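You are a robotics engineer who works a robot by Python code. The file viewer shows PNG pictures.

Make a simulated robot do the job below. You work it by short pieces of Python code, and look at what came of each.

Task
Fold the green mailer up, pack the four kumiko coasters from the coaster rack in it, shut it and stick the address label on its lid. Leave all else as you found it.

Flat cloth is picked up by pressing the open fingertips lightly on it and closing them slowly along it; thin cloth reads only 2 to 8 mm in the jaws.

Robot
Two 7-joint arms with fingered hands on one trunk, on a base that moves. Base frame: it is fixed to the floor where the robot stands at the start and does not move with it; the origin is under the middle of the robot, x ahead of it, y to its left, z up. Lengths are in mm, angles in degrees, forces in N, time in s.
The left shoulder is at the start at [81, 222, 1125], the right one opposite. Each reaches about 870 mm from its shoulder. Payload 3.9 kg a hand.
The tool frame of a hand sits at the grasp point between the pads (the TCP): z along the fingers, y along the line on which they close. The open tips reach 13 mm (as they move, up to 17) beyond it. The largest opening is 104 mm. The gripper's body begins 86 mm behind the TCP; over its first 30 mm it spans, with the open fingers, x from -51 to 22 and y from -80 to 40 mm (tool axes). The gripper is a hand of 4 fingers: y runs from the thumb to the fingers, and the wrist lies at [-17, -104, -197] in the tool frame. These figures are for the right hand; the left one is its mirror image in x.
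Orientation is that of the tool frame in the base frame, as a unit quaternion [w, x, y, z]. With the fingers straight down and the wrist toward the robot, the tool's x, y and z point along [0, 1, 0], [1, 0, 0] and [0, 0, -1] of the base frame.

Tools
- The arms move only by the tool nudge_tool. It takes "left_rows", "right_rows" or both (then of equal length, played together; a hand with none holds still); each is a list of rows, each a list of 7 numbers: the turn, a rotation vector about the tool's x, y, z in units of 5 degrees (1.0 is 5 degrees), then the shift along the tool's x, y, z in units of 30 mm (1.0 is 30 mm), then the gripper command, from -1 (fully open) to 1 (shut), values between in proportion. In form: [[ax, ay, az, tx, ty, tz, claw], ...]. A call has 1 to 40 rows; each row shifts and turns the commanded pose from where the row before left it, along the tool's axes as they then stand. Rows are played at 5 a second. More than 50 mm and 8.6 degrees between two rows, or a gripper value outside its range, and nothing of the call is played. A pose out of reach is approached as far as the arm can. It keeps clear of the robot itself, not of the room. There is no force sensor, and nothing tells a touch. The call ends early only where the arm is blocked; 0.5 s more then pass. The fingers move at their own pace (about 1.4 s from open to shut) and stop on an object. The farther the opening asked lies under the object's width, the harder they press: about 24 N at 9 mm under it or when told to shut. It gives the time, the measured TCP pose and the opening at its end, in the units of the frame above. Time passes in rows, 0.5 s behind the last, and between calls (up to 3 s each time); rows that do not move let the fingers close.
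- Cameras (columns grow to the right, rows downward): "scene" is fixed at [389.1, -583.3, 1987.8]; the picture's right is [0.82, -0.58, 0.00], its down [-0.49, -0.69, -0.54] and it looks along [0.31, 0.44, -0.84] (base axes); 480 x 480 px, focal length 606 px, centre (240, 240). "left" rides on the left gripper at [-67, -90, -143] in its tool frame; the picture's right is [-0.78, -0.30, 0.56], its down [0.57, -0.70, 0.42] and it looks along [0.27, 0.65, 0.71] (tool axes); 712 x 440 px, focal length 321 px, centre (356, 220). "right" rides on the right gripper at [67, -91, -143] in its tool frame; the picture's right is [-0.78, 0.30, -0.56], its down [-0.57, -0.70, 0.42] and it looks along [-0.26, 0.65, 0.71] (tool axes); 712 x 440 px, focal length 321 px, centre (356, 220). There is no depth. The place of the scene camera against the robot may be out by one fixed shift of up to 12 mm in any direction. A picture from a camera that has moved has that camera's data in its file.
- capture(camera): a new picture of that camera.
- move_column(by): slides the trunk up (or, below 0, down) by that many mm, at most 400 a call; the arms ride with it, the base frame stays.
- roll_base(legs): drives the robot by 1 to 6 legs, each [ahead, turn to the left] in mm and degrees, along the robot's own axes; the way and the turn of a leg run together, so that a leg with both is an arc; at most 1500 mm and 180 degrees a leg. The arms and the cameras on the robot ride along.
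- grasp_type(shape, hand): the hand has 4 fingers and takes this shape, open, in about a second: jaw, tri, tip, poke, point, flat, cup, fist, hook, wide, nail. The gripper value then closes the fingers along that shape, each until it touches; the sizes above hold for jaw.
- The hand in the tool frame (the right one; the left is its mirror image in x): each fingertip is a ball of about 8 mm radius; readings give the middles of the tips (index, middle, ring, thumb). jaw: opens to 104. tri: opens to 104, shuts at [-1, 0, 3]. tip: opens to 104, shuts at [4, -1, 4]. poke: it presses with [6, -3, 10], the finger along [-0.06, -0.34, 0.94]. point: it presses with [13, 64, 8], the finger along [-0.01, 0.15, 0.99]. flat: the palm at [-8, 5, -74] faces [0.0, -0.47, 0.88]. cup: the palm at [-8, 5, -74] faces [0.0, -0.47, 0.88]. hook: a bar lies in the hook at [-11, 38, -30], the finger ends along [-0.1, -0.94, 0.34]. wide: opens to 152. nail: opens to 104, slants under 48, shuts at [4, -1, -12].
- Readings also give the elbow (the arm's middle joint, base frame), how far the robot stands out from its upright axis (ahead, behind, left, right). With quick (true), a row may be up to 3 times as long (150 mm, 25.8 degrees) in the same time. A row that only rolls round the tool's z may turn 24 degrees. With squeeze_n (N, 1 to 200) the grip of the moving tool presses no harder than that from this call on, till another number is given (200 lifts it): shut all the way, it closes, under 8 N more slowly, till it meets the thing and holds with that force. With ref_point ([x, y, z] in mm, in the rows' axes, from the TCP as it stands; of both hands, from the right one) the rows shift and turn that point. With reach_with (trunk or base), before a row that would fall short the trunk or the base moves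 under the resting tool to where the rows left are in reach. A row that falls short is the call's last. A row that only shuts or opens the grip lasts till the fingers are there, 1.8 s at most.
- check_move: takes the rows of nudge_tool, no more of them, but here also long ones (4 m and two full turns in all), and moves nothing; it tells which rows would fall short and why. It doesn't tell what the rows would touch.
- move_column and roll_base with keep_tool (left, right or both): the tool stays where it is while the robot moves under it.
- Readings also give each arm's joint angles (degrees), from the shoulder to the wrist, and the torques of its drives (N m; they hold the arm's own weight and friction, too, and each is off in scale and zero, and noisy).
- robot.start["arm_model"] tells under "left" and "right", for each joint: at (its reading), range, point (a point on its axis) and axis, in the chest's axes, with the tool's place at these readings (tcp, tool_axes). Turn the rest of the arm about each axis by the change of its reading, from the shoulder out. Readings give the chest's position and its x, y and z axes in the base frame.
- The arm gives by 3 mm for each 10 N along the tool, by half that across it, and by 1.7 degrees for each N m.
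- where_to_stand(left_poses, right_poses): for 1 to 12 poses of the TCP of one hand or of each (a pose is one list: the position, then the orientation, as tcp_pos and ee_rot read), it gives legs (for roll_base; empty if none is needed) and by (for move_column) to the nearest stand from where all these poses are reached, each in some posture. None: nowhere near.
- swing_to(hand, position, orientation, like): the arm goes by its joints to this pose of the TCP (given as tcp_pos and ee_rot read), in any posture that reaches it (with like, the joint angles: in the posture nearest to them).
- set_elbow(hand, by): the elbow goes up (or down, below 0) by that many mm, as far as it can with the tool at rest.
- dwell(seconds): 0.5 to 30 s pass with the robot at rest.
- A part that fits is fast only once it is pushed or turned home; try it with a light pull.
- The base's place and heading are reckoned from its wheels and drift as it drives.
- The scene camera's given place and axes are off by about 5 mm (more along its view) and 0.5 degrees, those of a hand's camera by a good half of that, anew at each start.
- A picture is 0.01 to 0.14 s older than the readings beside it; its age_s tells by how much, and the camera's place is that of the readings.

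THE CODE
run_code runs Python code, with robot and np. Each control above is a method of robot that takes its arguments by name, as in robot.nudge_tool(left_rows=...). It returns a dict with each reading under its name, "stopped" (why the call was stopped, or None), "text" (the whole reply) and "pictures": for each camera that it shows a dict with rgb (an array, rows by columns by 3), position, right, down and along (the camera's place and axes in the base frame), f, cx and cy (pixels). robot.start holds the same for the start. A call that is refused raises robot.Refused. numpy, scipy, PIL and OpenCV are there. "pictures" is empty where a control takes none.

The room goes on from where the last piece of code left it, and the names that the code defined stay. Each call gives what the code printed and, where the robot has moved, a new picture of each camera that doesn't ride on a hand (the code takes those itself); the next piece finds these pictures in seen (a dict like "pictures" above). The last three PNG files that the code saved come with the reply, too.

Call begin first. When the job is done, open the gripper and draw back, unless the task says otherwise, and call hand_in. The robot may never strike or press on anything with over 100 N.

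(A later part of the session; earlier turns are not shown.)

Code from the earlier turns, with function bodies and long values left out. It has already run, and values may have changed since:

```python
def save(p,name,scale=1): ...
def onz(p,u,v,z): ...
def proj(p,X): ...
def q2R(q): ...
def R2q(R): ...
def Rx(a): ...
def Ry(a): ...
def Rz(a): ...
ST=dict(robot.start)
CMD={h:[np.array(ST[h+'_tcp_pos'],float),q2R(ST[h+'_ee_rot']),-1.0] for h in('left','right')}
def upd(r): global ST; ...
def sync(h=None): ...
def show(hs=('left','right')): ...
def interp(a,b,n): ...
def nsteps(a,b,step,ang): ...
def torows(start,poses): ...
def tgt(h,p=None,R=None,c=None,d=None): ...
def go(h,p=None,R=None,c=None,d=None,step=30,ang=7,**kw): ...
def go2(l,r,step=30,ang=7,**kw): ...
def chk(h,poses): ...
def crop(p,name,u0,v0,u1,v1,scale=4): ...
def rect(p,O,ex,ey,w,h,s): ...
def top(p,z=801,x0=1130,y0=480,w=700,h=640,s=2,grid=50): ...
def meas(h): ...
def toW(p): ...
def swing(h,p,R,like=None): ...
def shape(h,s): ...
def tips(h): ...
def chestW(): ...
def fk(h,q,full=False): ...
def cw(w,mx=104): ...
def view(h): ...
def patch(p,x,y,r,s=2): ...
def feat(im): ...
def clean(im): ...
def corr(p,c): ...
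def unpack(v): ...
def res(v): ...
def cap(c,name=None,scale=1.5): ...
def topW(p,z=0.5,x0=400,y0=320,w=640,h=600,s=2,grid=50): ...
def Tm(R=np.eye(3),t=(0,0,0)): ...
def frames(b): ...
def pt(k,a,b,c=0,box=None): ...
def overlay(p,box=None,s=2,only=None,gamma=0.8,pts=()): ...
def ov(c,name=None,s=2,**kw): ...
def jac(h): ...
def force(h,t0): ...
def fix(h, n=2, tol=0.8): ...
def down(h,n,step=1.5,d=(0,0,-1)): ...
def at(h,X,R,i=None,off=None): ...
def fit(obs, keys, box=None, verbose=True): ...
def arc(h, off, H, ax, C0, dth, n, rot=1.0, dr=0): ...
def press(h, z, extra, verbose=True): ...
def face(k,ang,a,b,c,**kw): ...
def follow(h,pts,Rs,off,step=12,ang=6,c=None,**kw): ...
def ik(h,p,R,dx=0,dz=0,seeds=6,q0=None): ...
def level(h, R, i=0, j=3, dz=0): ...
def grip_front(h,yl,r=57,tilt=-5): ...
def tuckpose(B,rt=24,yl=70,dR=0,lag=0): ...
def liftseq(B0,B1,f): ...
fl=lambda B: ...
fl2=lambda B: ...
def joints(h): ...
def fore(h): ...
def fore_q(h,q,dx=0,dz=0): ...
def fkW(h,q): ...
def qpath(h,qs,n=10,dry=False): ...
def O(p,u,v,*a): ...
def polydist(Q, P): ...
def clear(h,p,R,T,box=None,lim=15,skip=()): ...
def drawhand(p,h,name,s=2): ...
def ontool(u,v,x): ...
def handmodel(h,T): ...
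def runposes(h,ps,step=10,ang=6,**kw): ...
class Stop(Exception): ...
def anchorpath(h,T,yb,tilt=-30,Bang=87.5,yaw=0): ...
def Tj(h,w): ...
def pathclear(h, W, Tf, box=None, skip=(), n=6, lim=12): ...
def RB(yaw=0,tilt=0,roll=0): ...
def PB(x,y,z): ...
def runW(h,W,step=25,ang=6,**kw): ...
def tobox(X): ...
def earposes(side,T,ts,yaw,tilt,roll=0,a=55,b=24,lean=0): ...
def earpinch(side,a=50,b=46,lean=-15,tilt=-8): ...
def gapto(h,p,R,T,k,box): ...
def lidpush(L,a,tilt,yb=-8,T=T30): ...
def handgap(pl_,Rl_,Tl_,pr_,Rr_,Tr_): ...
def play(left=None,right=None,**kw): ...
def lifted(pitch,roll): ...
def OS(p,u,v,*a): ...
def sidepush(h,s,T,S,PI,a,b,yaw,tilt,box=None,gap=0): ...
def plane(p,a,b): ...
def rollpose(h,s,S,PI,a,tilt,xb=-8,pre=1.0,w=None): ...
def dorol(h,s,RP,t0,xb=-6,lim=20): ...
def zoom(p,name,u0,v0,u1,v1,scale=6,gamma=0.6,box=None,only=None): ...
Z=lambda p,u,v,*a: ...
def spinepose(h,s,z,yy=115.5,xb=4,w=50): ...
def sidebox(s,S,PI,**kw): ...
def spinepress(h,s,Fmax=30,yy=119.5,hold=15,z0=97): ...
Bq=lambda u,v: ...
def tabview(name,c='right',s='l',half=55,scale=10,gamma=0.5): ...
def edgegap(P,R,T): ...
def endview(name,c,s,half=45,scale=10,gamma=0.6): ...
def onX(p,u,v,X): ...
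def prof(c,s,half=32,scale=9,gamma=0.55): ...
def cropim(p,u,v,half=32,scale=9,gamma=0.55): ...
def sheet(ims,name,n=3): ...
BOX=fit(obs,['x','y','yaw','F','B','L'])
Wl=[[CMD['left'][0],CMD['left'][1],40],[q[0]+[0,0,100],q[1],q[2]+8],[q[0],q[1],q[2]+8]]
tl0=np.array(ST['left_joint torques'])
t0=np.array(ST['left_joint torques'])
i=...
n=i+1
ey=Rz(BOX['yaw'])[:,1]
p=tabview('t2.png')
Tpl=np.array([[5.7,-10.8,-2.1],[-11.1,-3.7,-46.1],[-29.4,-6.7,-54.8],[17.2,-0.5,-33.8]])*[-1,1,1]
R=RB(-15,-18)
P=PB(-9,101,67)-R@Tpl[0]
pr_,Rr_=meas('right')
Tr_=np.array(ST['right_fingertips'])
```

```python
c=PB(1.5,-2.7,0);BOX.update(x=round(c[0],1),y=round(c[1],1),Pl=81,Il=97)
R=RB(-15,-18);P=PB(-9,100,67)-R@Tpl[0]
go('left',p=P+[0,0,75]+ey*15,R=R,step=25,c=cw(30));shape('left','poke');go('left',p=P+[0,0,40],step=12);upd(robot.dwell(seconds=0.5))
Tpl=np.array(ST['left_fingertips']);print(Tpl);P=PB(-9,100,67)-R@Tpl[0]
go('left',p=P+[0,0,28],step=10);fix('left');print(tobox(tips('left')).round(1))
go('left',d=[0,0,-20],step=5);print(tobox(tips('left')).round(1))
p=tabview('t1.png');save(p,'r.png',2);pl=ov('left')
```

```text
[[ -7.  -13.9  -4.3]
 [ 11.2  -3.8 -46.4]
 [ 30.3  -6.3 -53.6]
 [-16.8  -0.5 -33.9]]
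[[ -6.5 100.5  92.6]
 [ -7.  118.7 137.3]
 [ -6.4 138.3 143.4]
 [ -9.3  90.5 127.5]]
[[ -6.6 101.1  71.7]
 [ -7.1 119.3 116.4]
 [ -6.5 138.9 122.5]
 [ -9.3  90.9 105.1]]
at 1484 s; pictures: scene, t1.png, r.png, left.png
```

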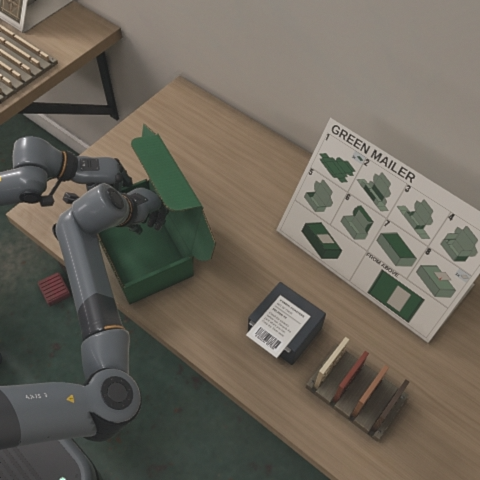

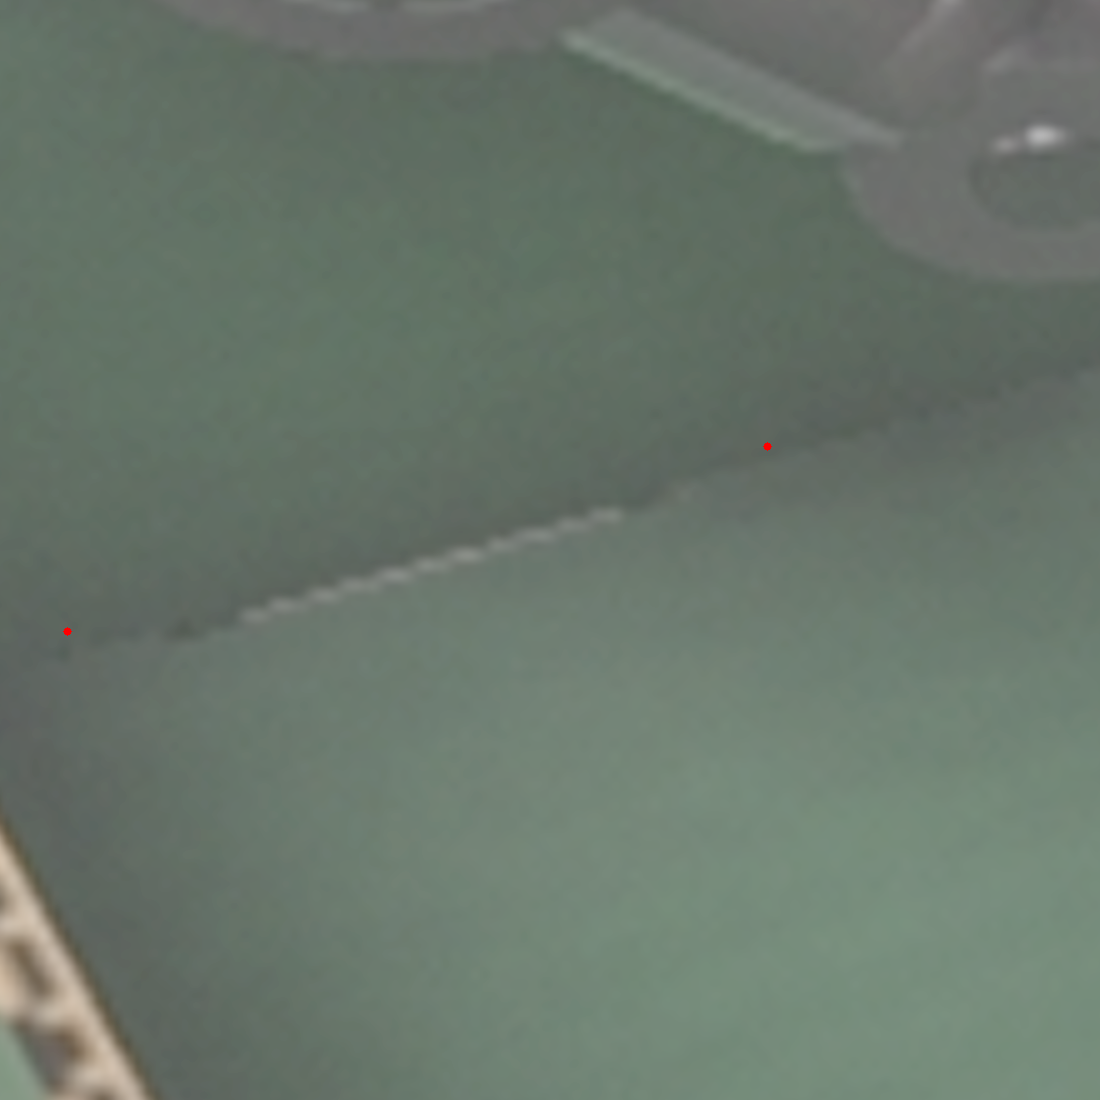

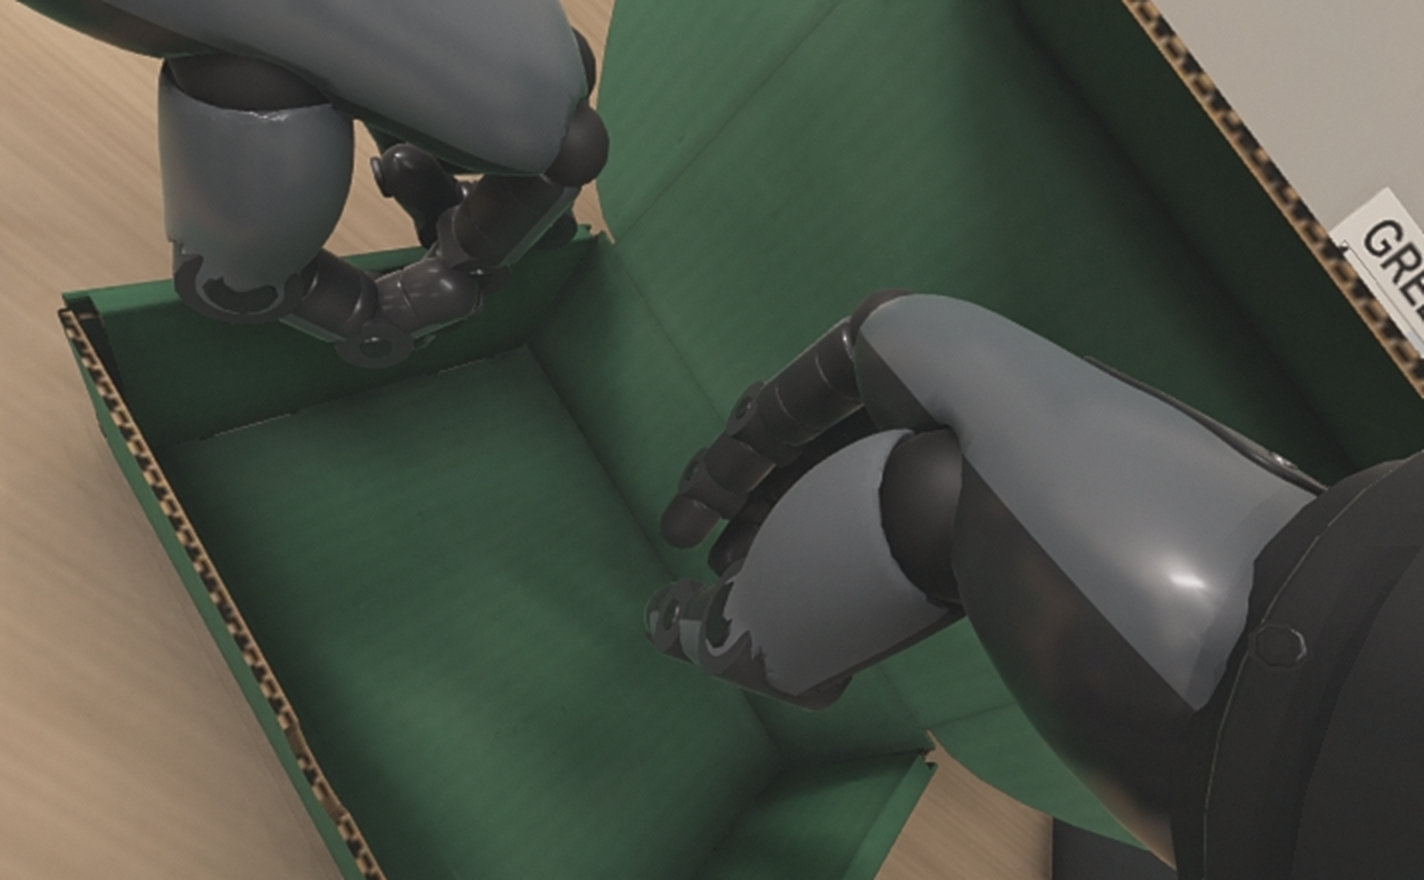

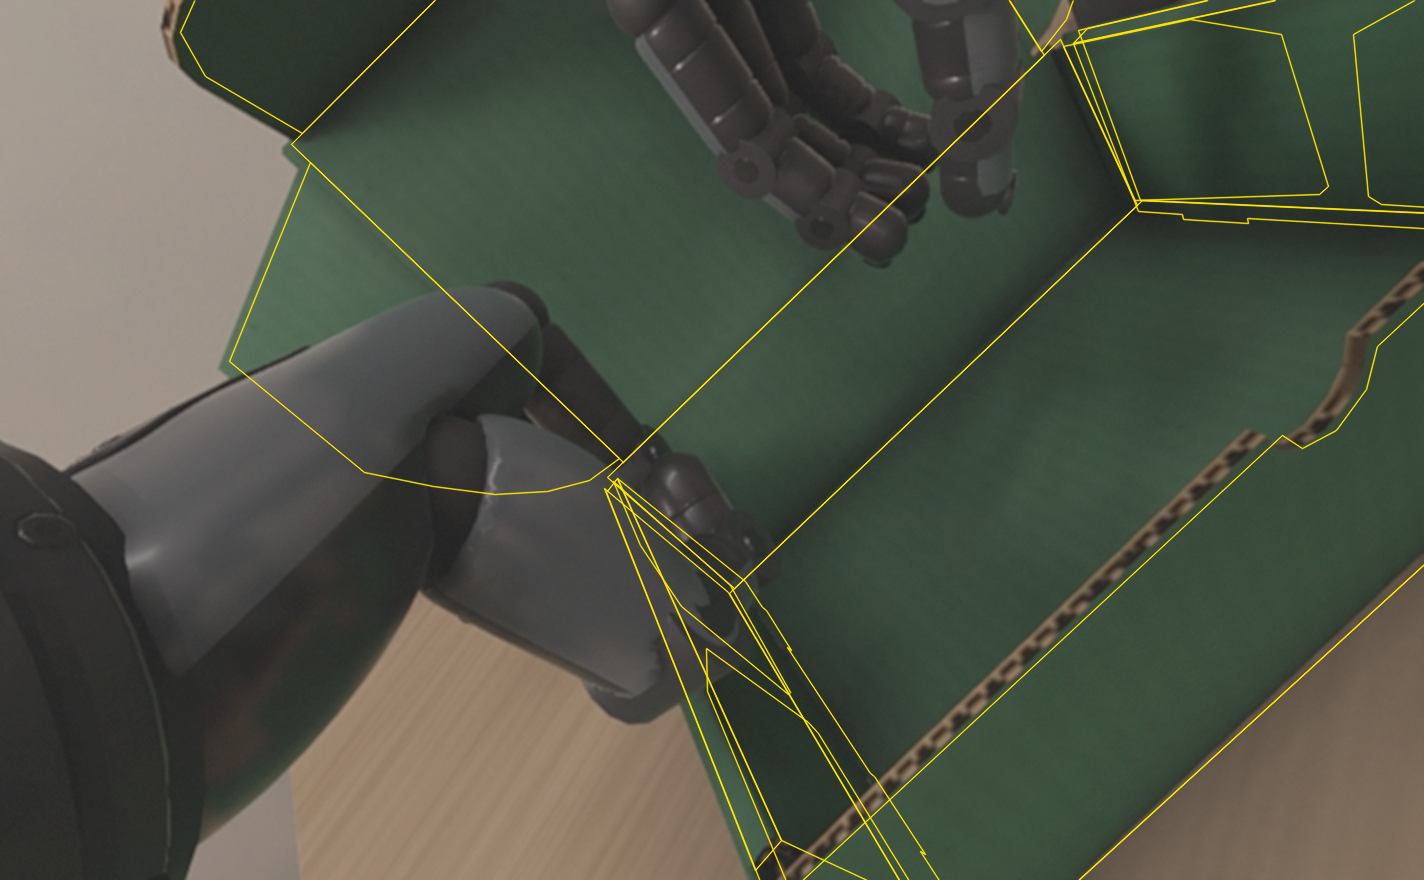

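```python
sync('left');t0=np.array(ST['left_joint torques'])
def tabim(c='right',s='l',half=32,scale=9):
    g=1 if s=='l' else -1;p=cap(c);u,v=proj(p,pt('floor',-40,g*110,1.4)).astype(int)
    return cropim(p,int(np.clip(u,half,712-half)),int(np.clip(v,half,440-half)),half,scale,0.5)
ims=[]
for i in range(9):
    go('left',d=[0,0,-3.],step=3);F=force('left',t0);print(i,F,tobox(tips('left'))[[0,3]].round(1).tolist())
    ims.append(tabim())
    if np.linalg.norm(F)>22: break
sheet(ims,'e.png');cap('right','r.png',2)
```

```text
0 [-3.1  0.7  1.2] [[-7.3, 100.1, 69.6], [-9.9, 89.9, 103.0]]
1 [-1.3  0.4 -0.3] [[-5.7, 100.3, 67.4], [-8.3, 90.1, 100.8]]
2 [ 0.2 -0.3 -0.4] [[-7.7, 101.4, 63.5], [-10.3, 91.2, 96.9]]
3 [-0.7  0.3  0.1] [[-7.5, 100.7, 60.5], [-10.2, 90.4, 93.9]]
4 [-1.8  0.6  2.6] [[-7.3, 101.5, 59.3], [-9.9, 91.3, 92.7]]
5 [ 0.3 -0.   5.1] [[-7.2, 99.9, 58.7], [-10.0, 89.6, 92.1]]
6 [-0.4  0.8  7.8] [[-6.4, 101.2, 57.4], [-9.3, 90.9, 90.7]]
7 [ 0.4  1.6 11. ] [[-5.7, 99.5, 55.6], [-9.3, 89.3, 90.1]]
8 [-0.3  1.3 13.4] [[-5.6, 99.5, 55.3], [-9.3, 89.3, 89.8]]
at 1490 s; pictures: scene, e.png, r.png
```

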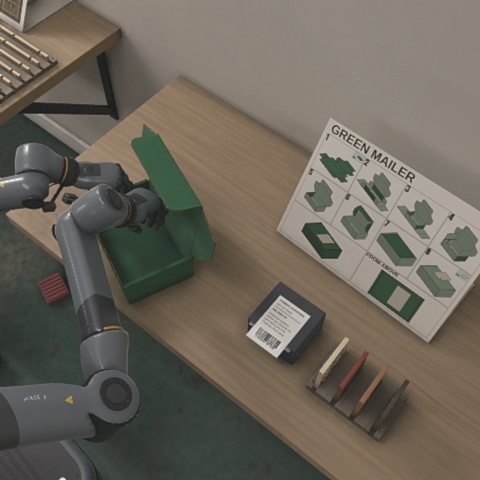

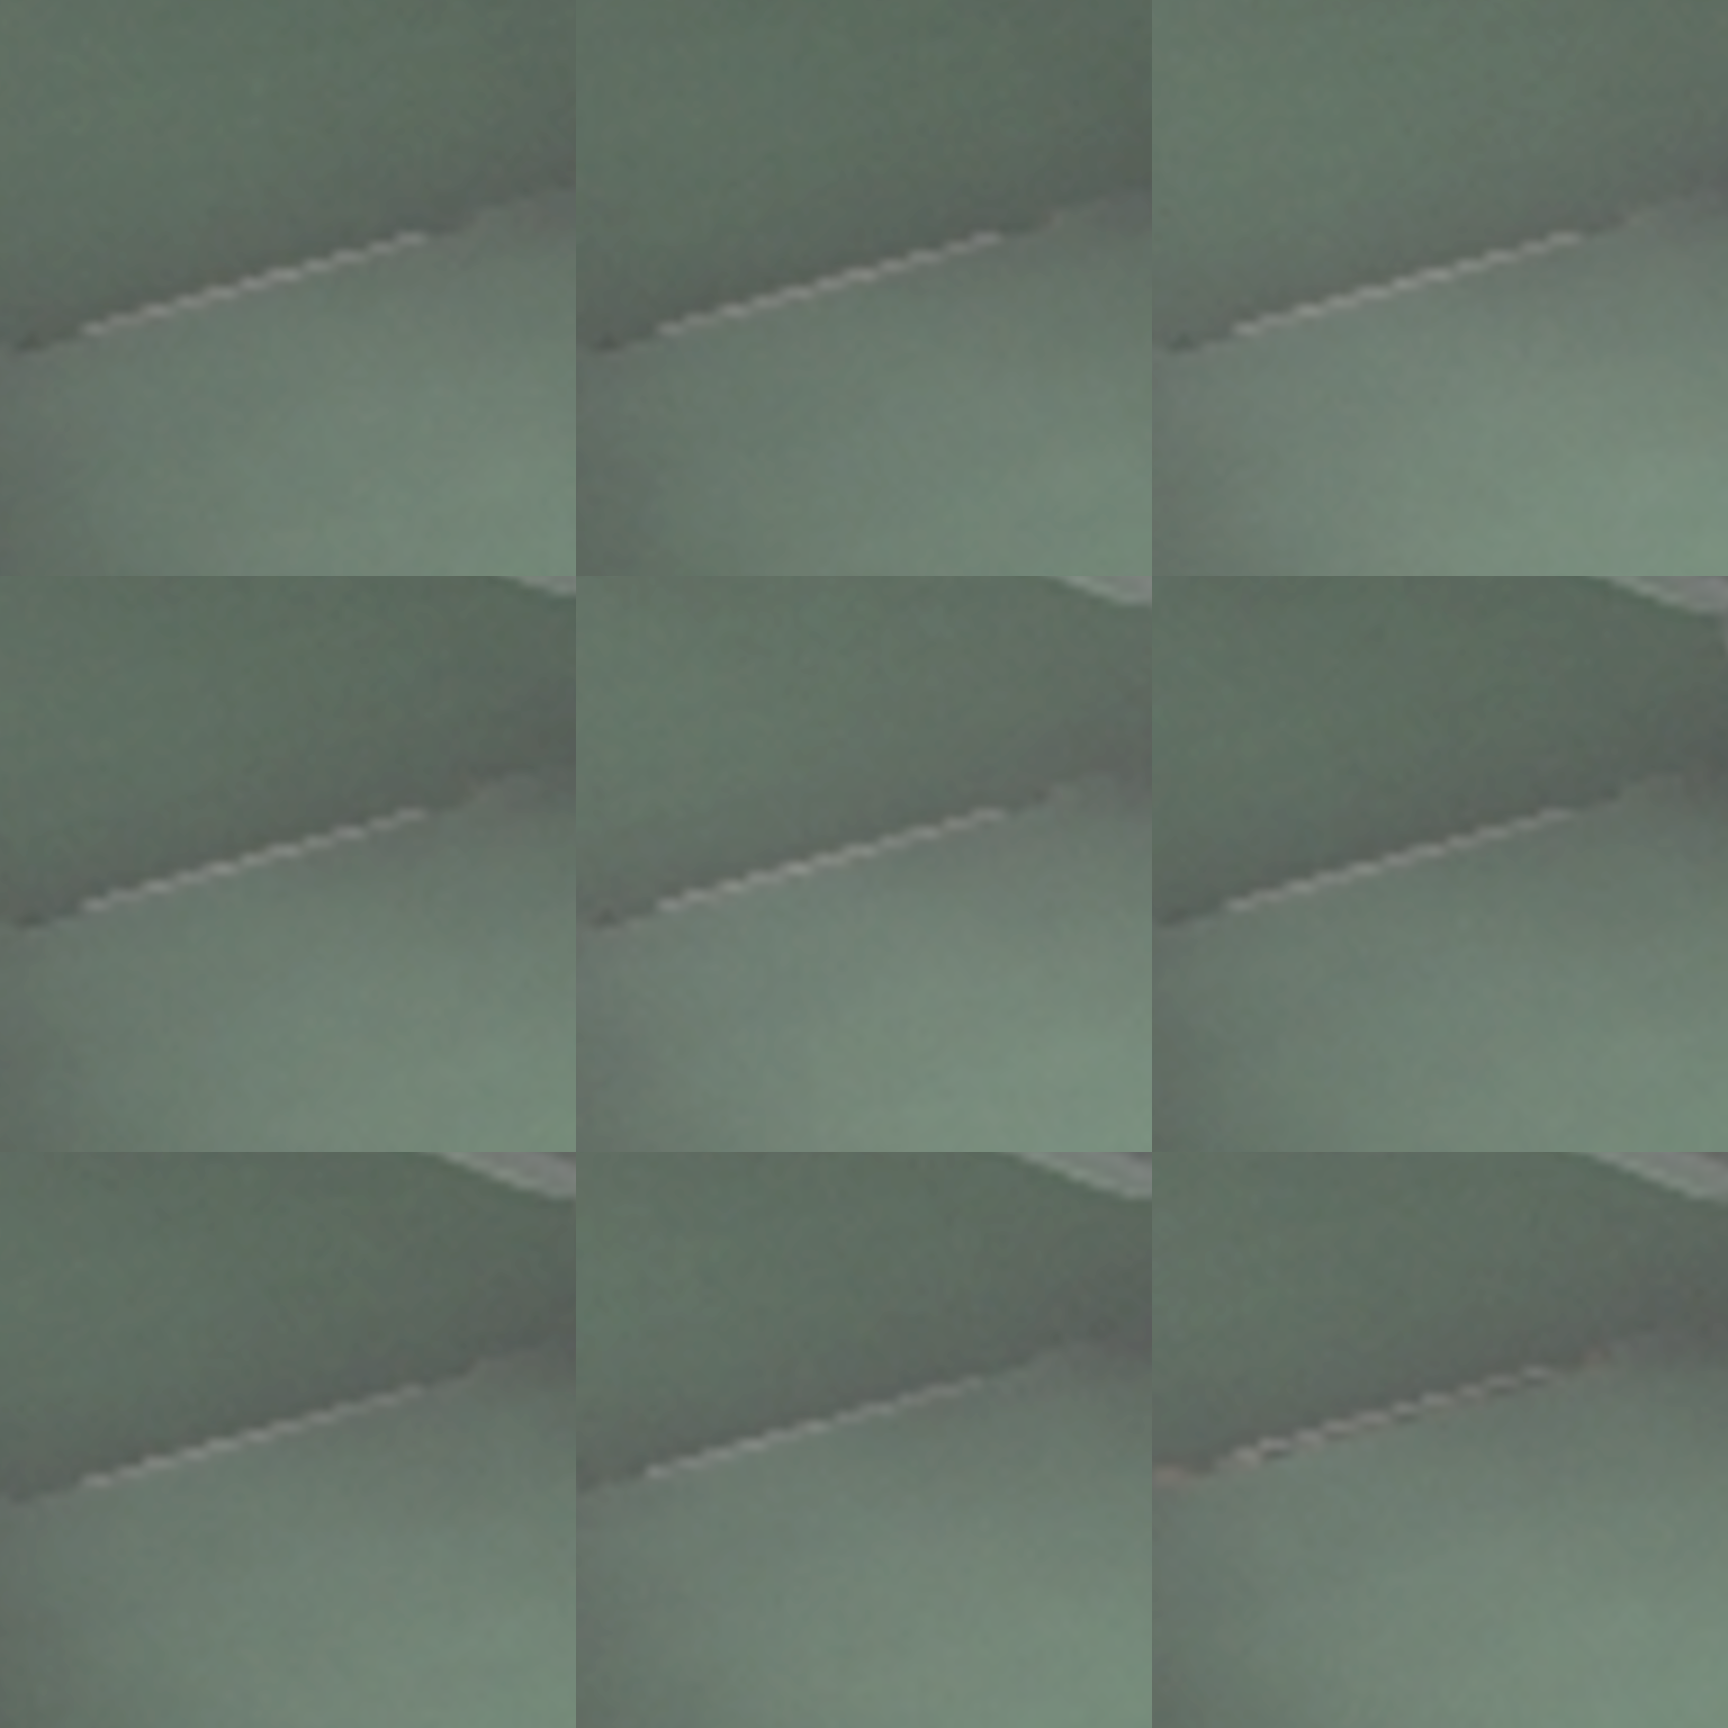

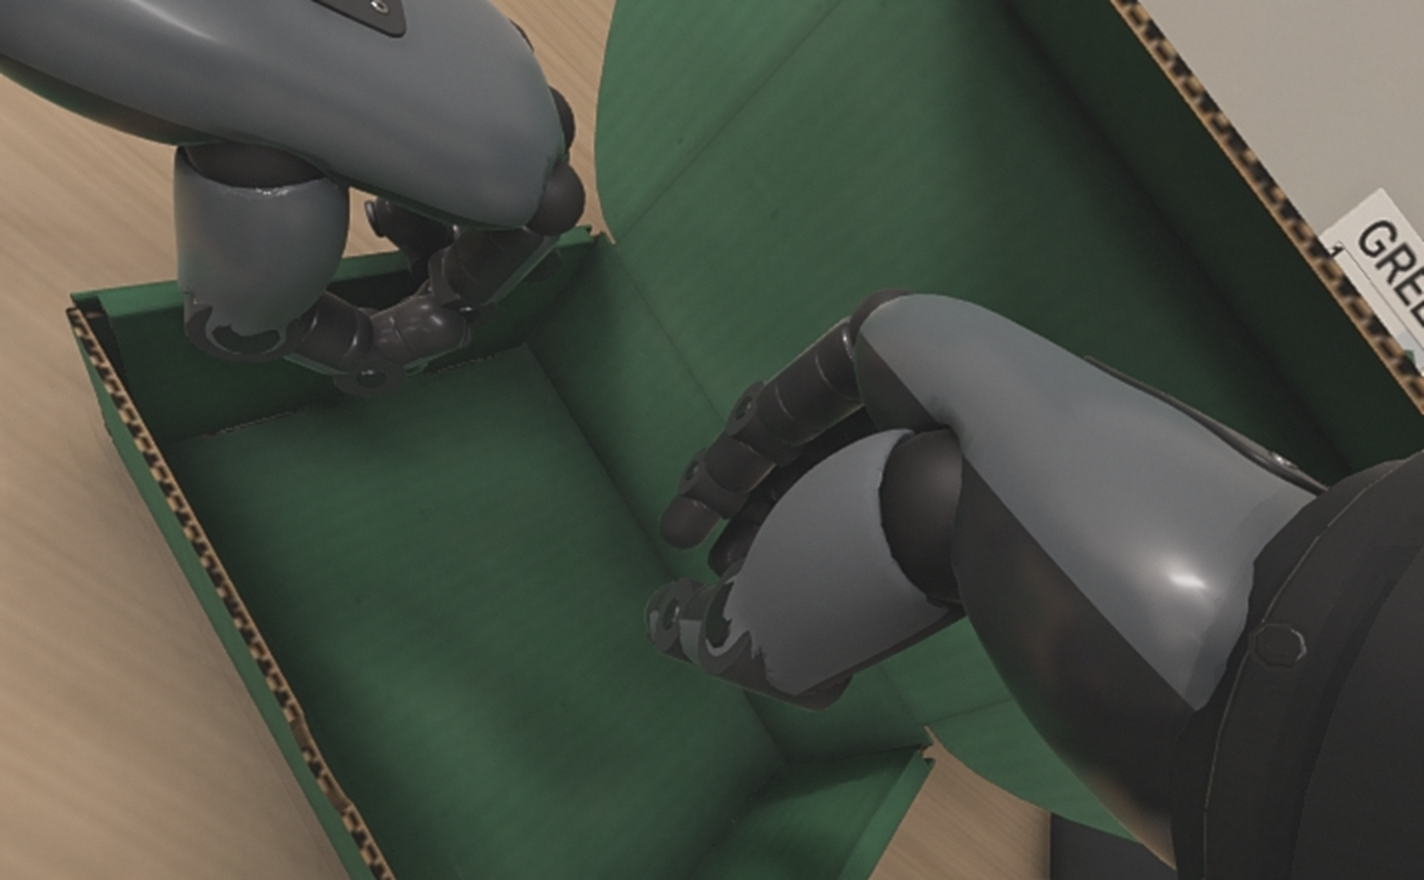

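```python
ims=[]
for i in range(6):
    go('left',d=[0,0,-3.],step=3);F=force('left',t0);print(i,F,tobox(tips('left'))[[0,1,3]].round(1).tolist())
    ims.append(tabim())
    if np.linalg.norm(F)>29: break
sheet(ims,'e.png');cap('right','r.png',2)
```

```text
0 [-0.7  3.  17.7] [[-6.4, 99.2, 56.2], [-8.9, 116.5, 100.8], [-10.2, 88.9, 90.7]]
1 [-1.7  2.1 20.1] [[-6.8, 98.4, 55.4], [-9.4, 115.6, 99.9], [-10.7, 88.1, 89.8]]
2 [-0.4  2.9 22.8] [[-6.7, 98.3, 54.8], [-9.4, 115.4, 99.4], [-10.6, 87.9, 89.2]]
3 [ 1.   2.4 24.5] [[-5.6, 99.5, 54.4], [-8.4, 116.5, 99.1], [-9.6, 89.0, 88.8]]
4 [-0.5  5.4 30.3] [[-5.5, 99.5, 54.1], [-8.4, 116.6, 98.7], [-9.7, 89.1, 88.4]]
at 1494 s; pictures: scene, e.png, r.png
```

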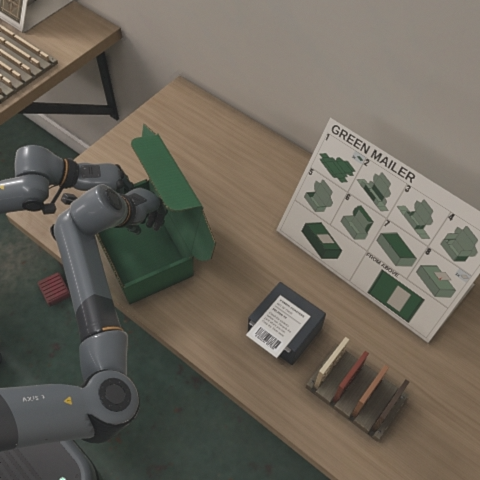

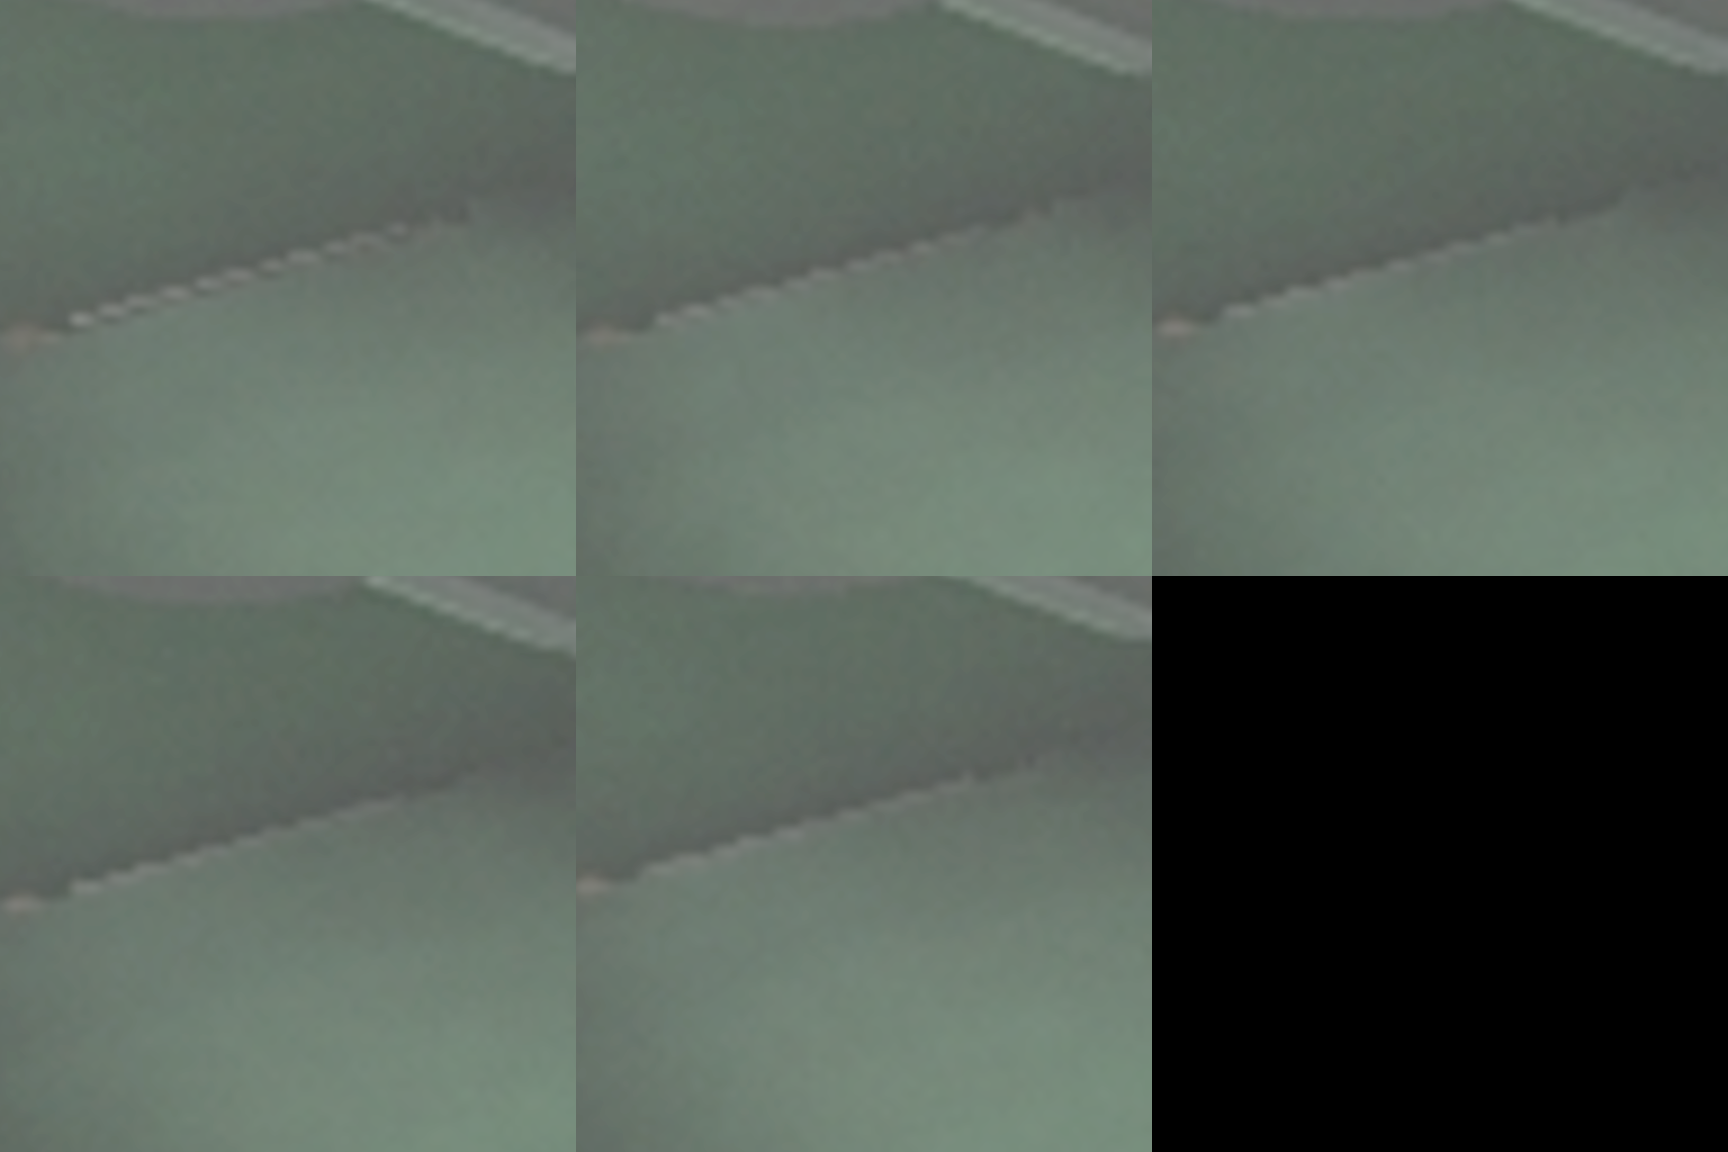

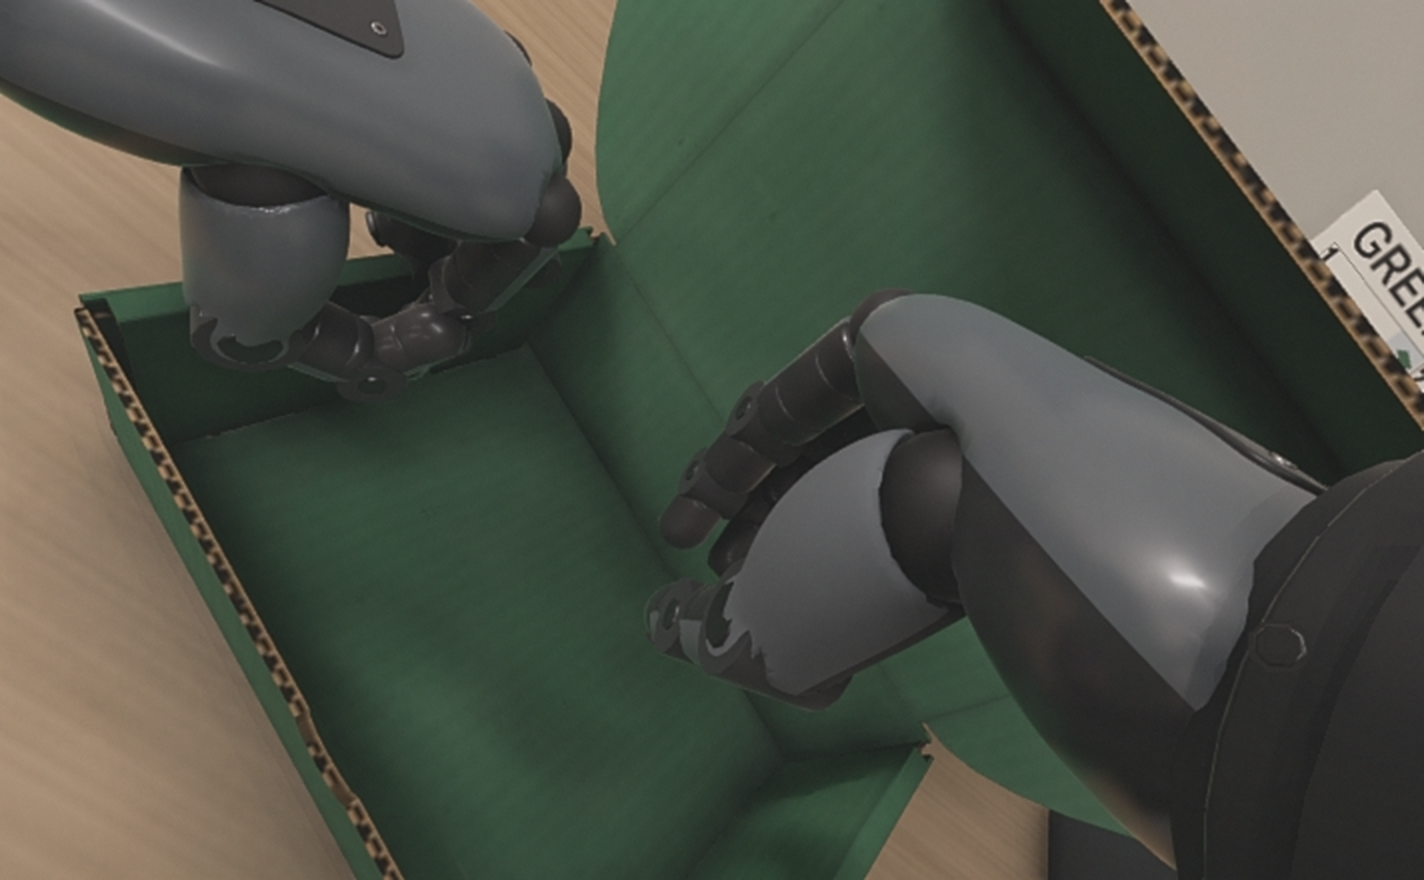

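```python
ims=[]
go('left',d=-ey*2+np.array([0,0,-2]),step=2);print(force('left',t0),tobox(tips('left'))[[0,1]].round(1).tolist());ims.append(tabim())
upd(robot.dwell(seconds=30));ims.append(tabim());upd(robot.dwell(seconds=10));print(force('left',t0))
go('left',d=[0,0,16],step=4);print(force('left',t0));ims.append(tabim())
go('left',d=np.array([0,0,14]),step=4);print(force('left',t0));ims.append(tabim())
go('left',d=np.array([0,0,8])-ey*3,step=4);go('left',d=[0,0,45],step=10);ims.append(tabim())
sheet(ims,'e.png');cap('right','r.png',2)
```

```text
[ 1.2  7.3 32.5] [[-5.3, 99.5, 53.2], [-8.6, 116.8, 100.0]]
[-1.5  8.2 33.3]
[-4.7  5.8 18.2]
[-2.6  0.4  1. ]
at 1540 s; pictures: scene, e.png, r.png
```

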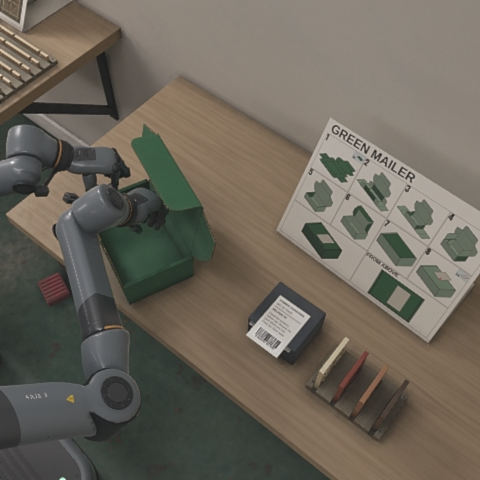

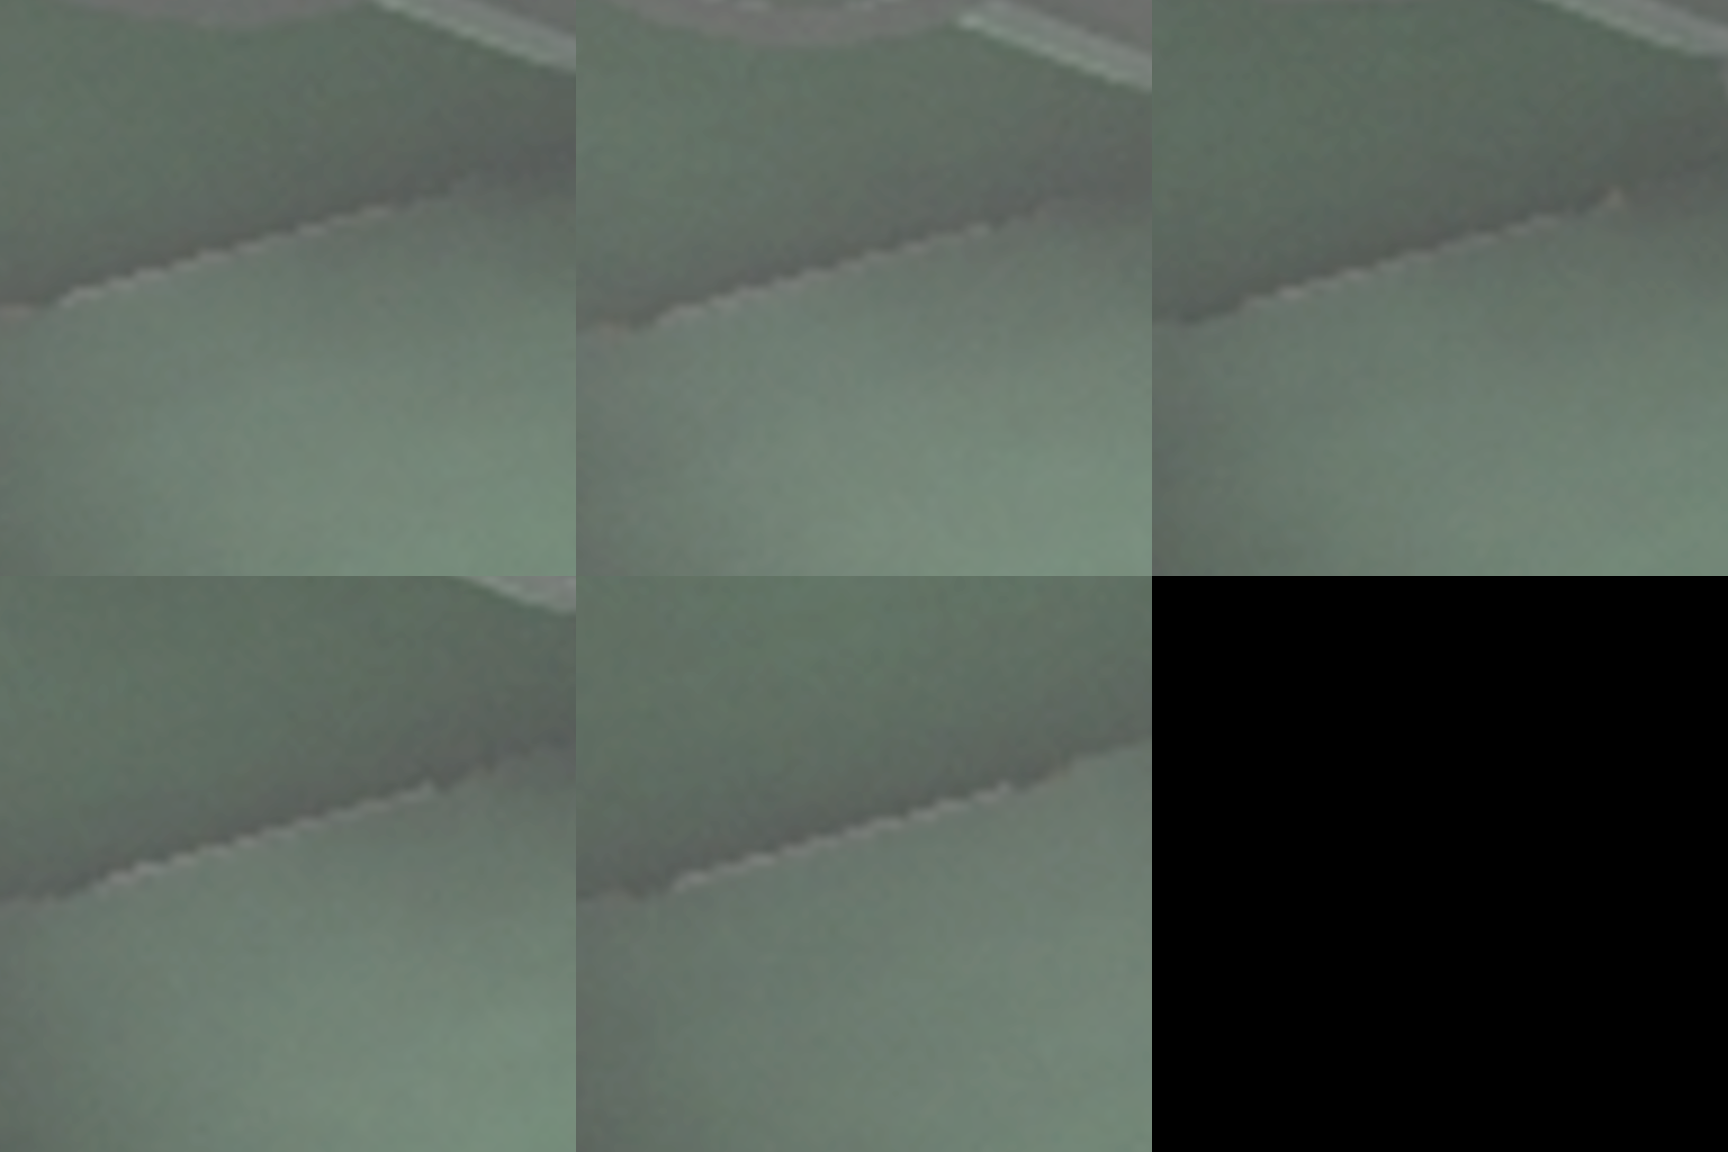

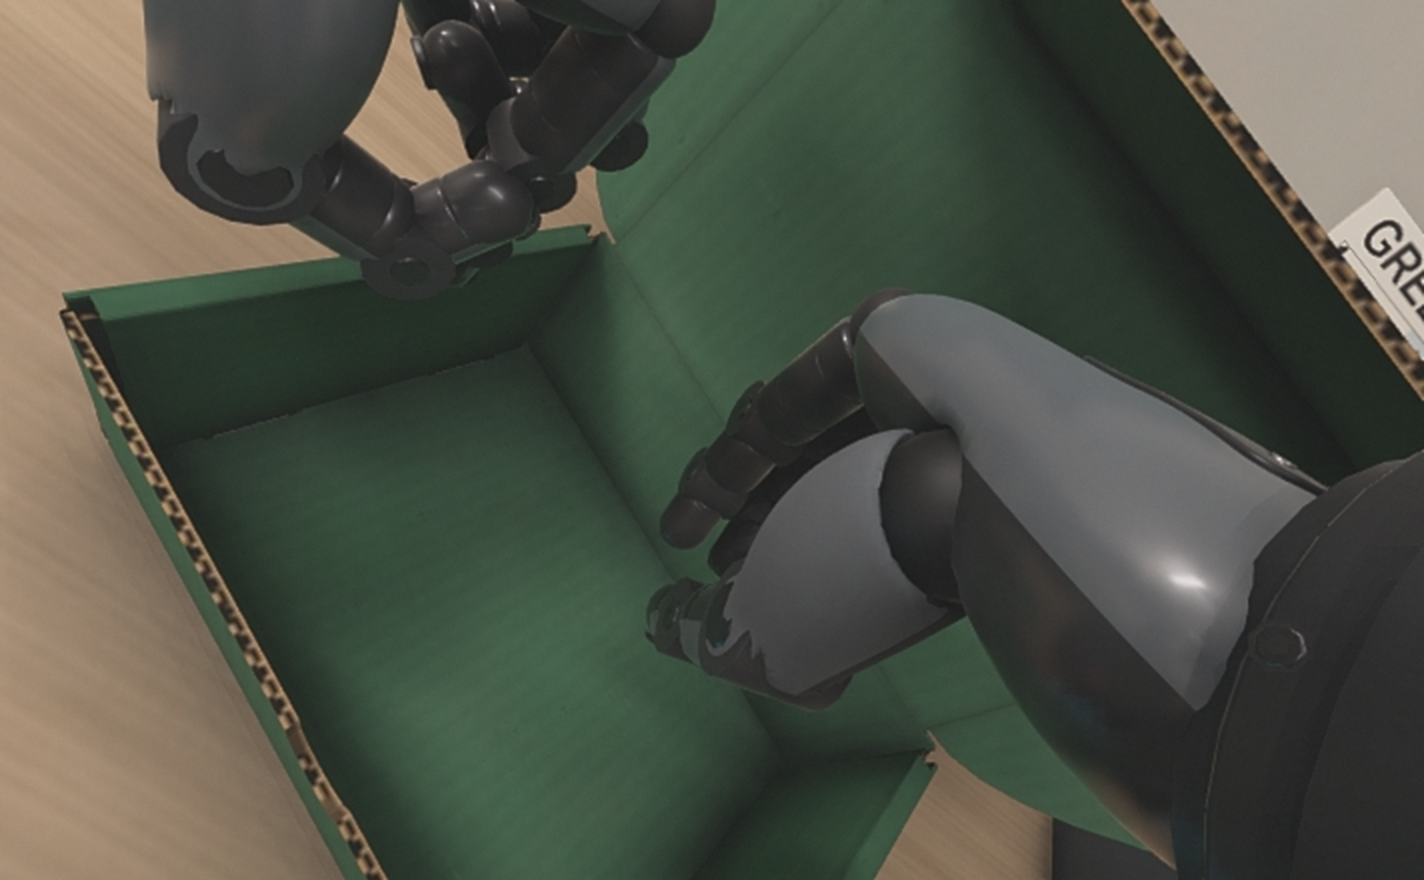

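```python
sync();Rr=RB(0,-52);Pr_=PB(25,36,85)
Wr=[[CMD['right'][0],CMD['right'][1],10],[PB(5,10,115),RB(5,-30),10],[PB(15,30,100),Rr,10],[Pr_,Rr,10]]
pathclear('right',Wr,lambda w:Tj('right',w));pl_,Rl_=meas('left');Tl_=np.array(ST['left_fingertips'])
print([handgap(pl_,Rl_,Tl_,p,R,Tj('right',w)) for p,R,w in Wr],handgap(pl_+[0,0,-58],Rl_,Tl_,Pr_,Rr,Tj('right',10)))
runW('right',Wr[1:],step=20)
pe=endview('e.png','right','l');save(pe,'r.png',2)
```

```text
[-26.  -2. 115.] {} ik 0.0 29.3 fore [-238.   27.  176.] elb [-352. -292.  226.]
[-10.  13. 100.] {} ik 0.0 26.1 fore [-231.   48.   81.] elb [-355. -243.  212.]
[ 1. 16. 85.] {} ik 0.0 27.6 fore [-220.   47.   67.] elb [-350. -232.  215.]
[48, -5, 26, 18] 15
crop origin 79 206
at 1543 s; pictures: scene, e.png, r.png
```

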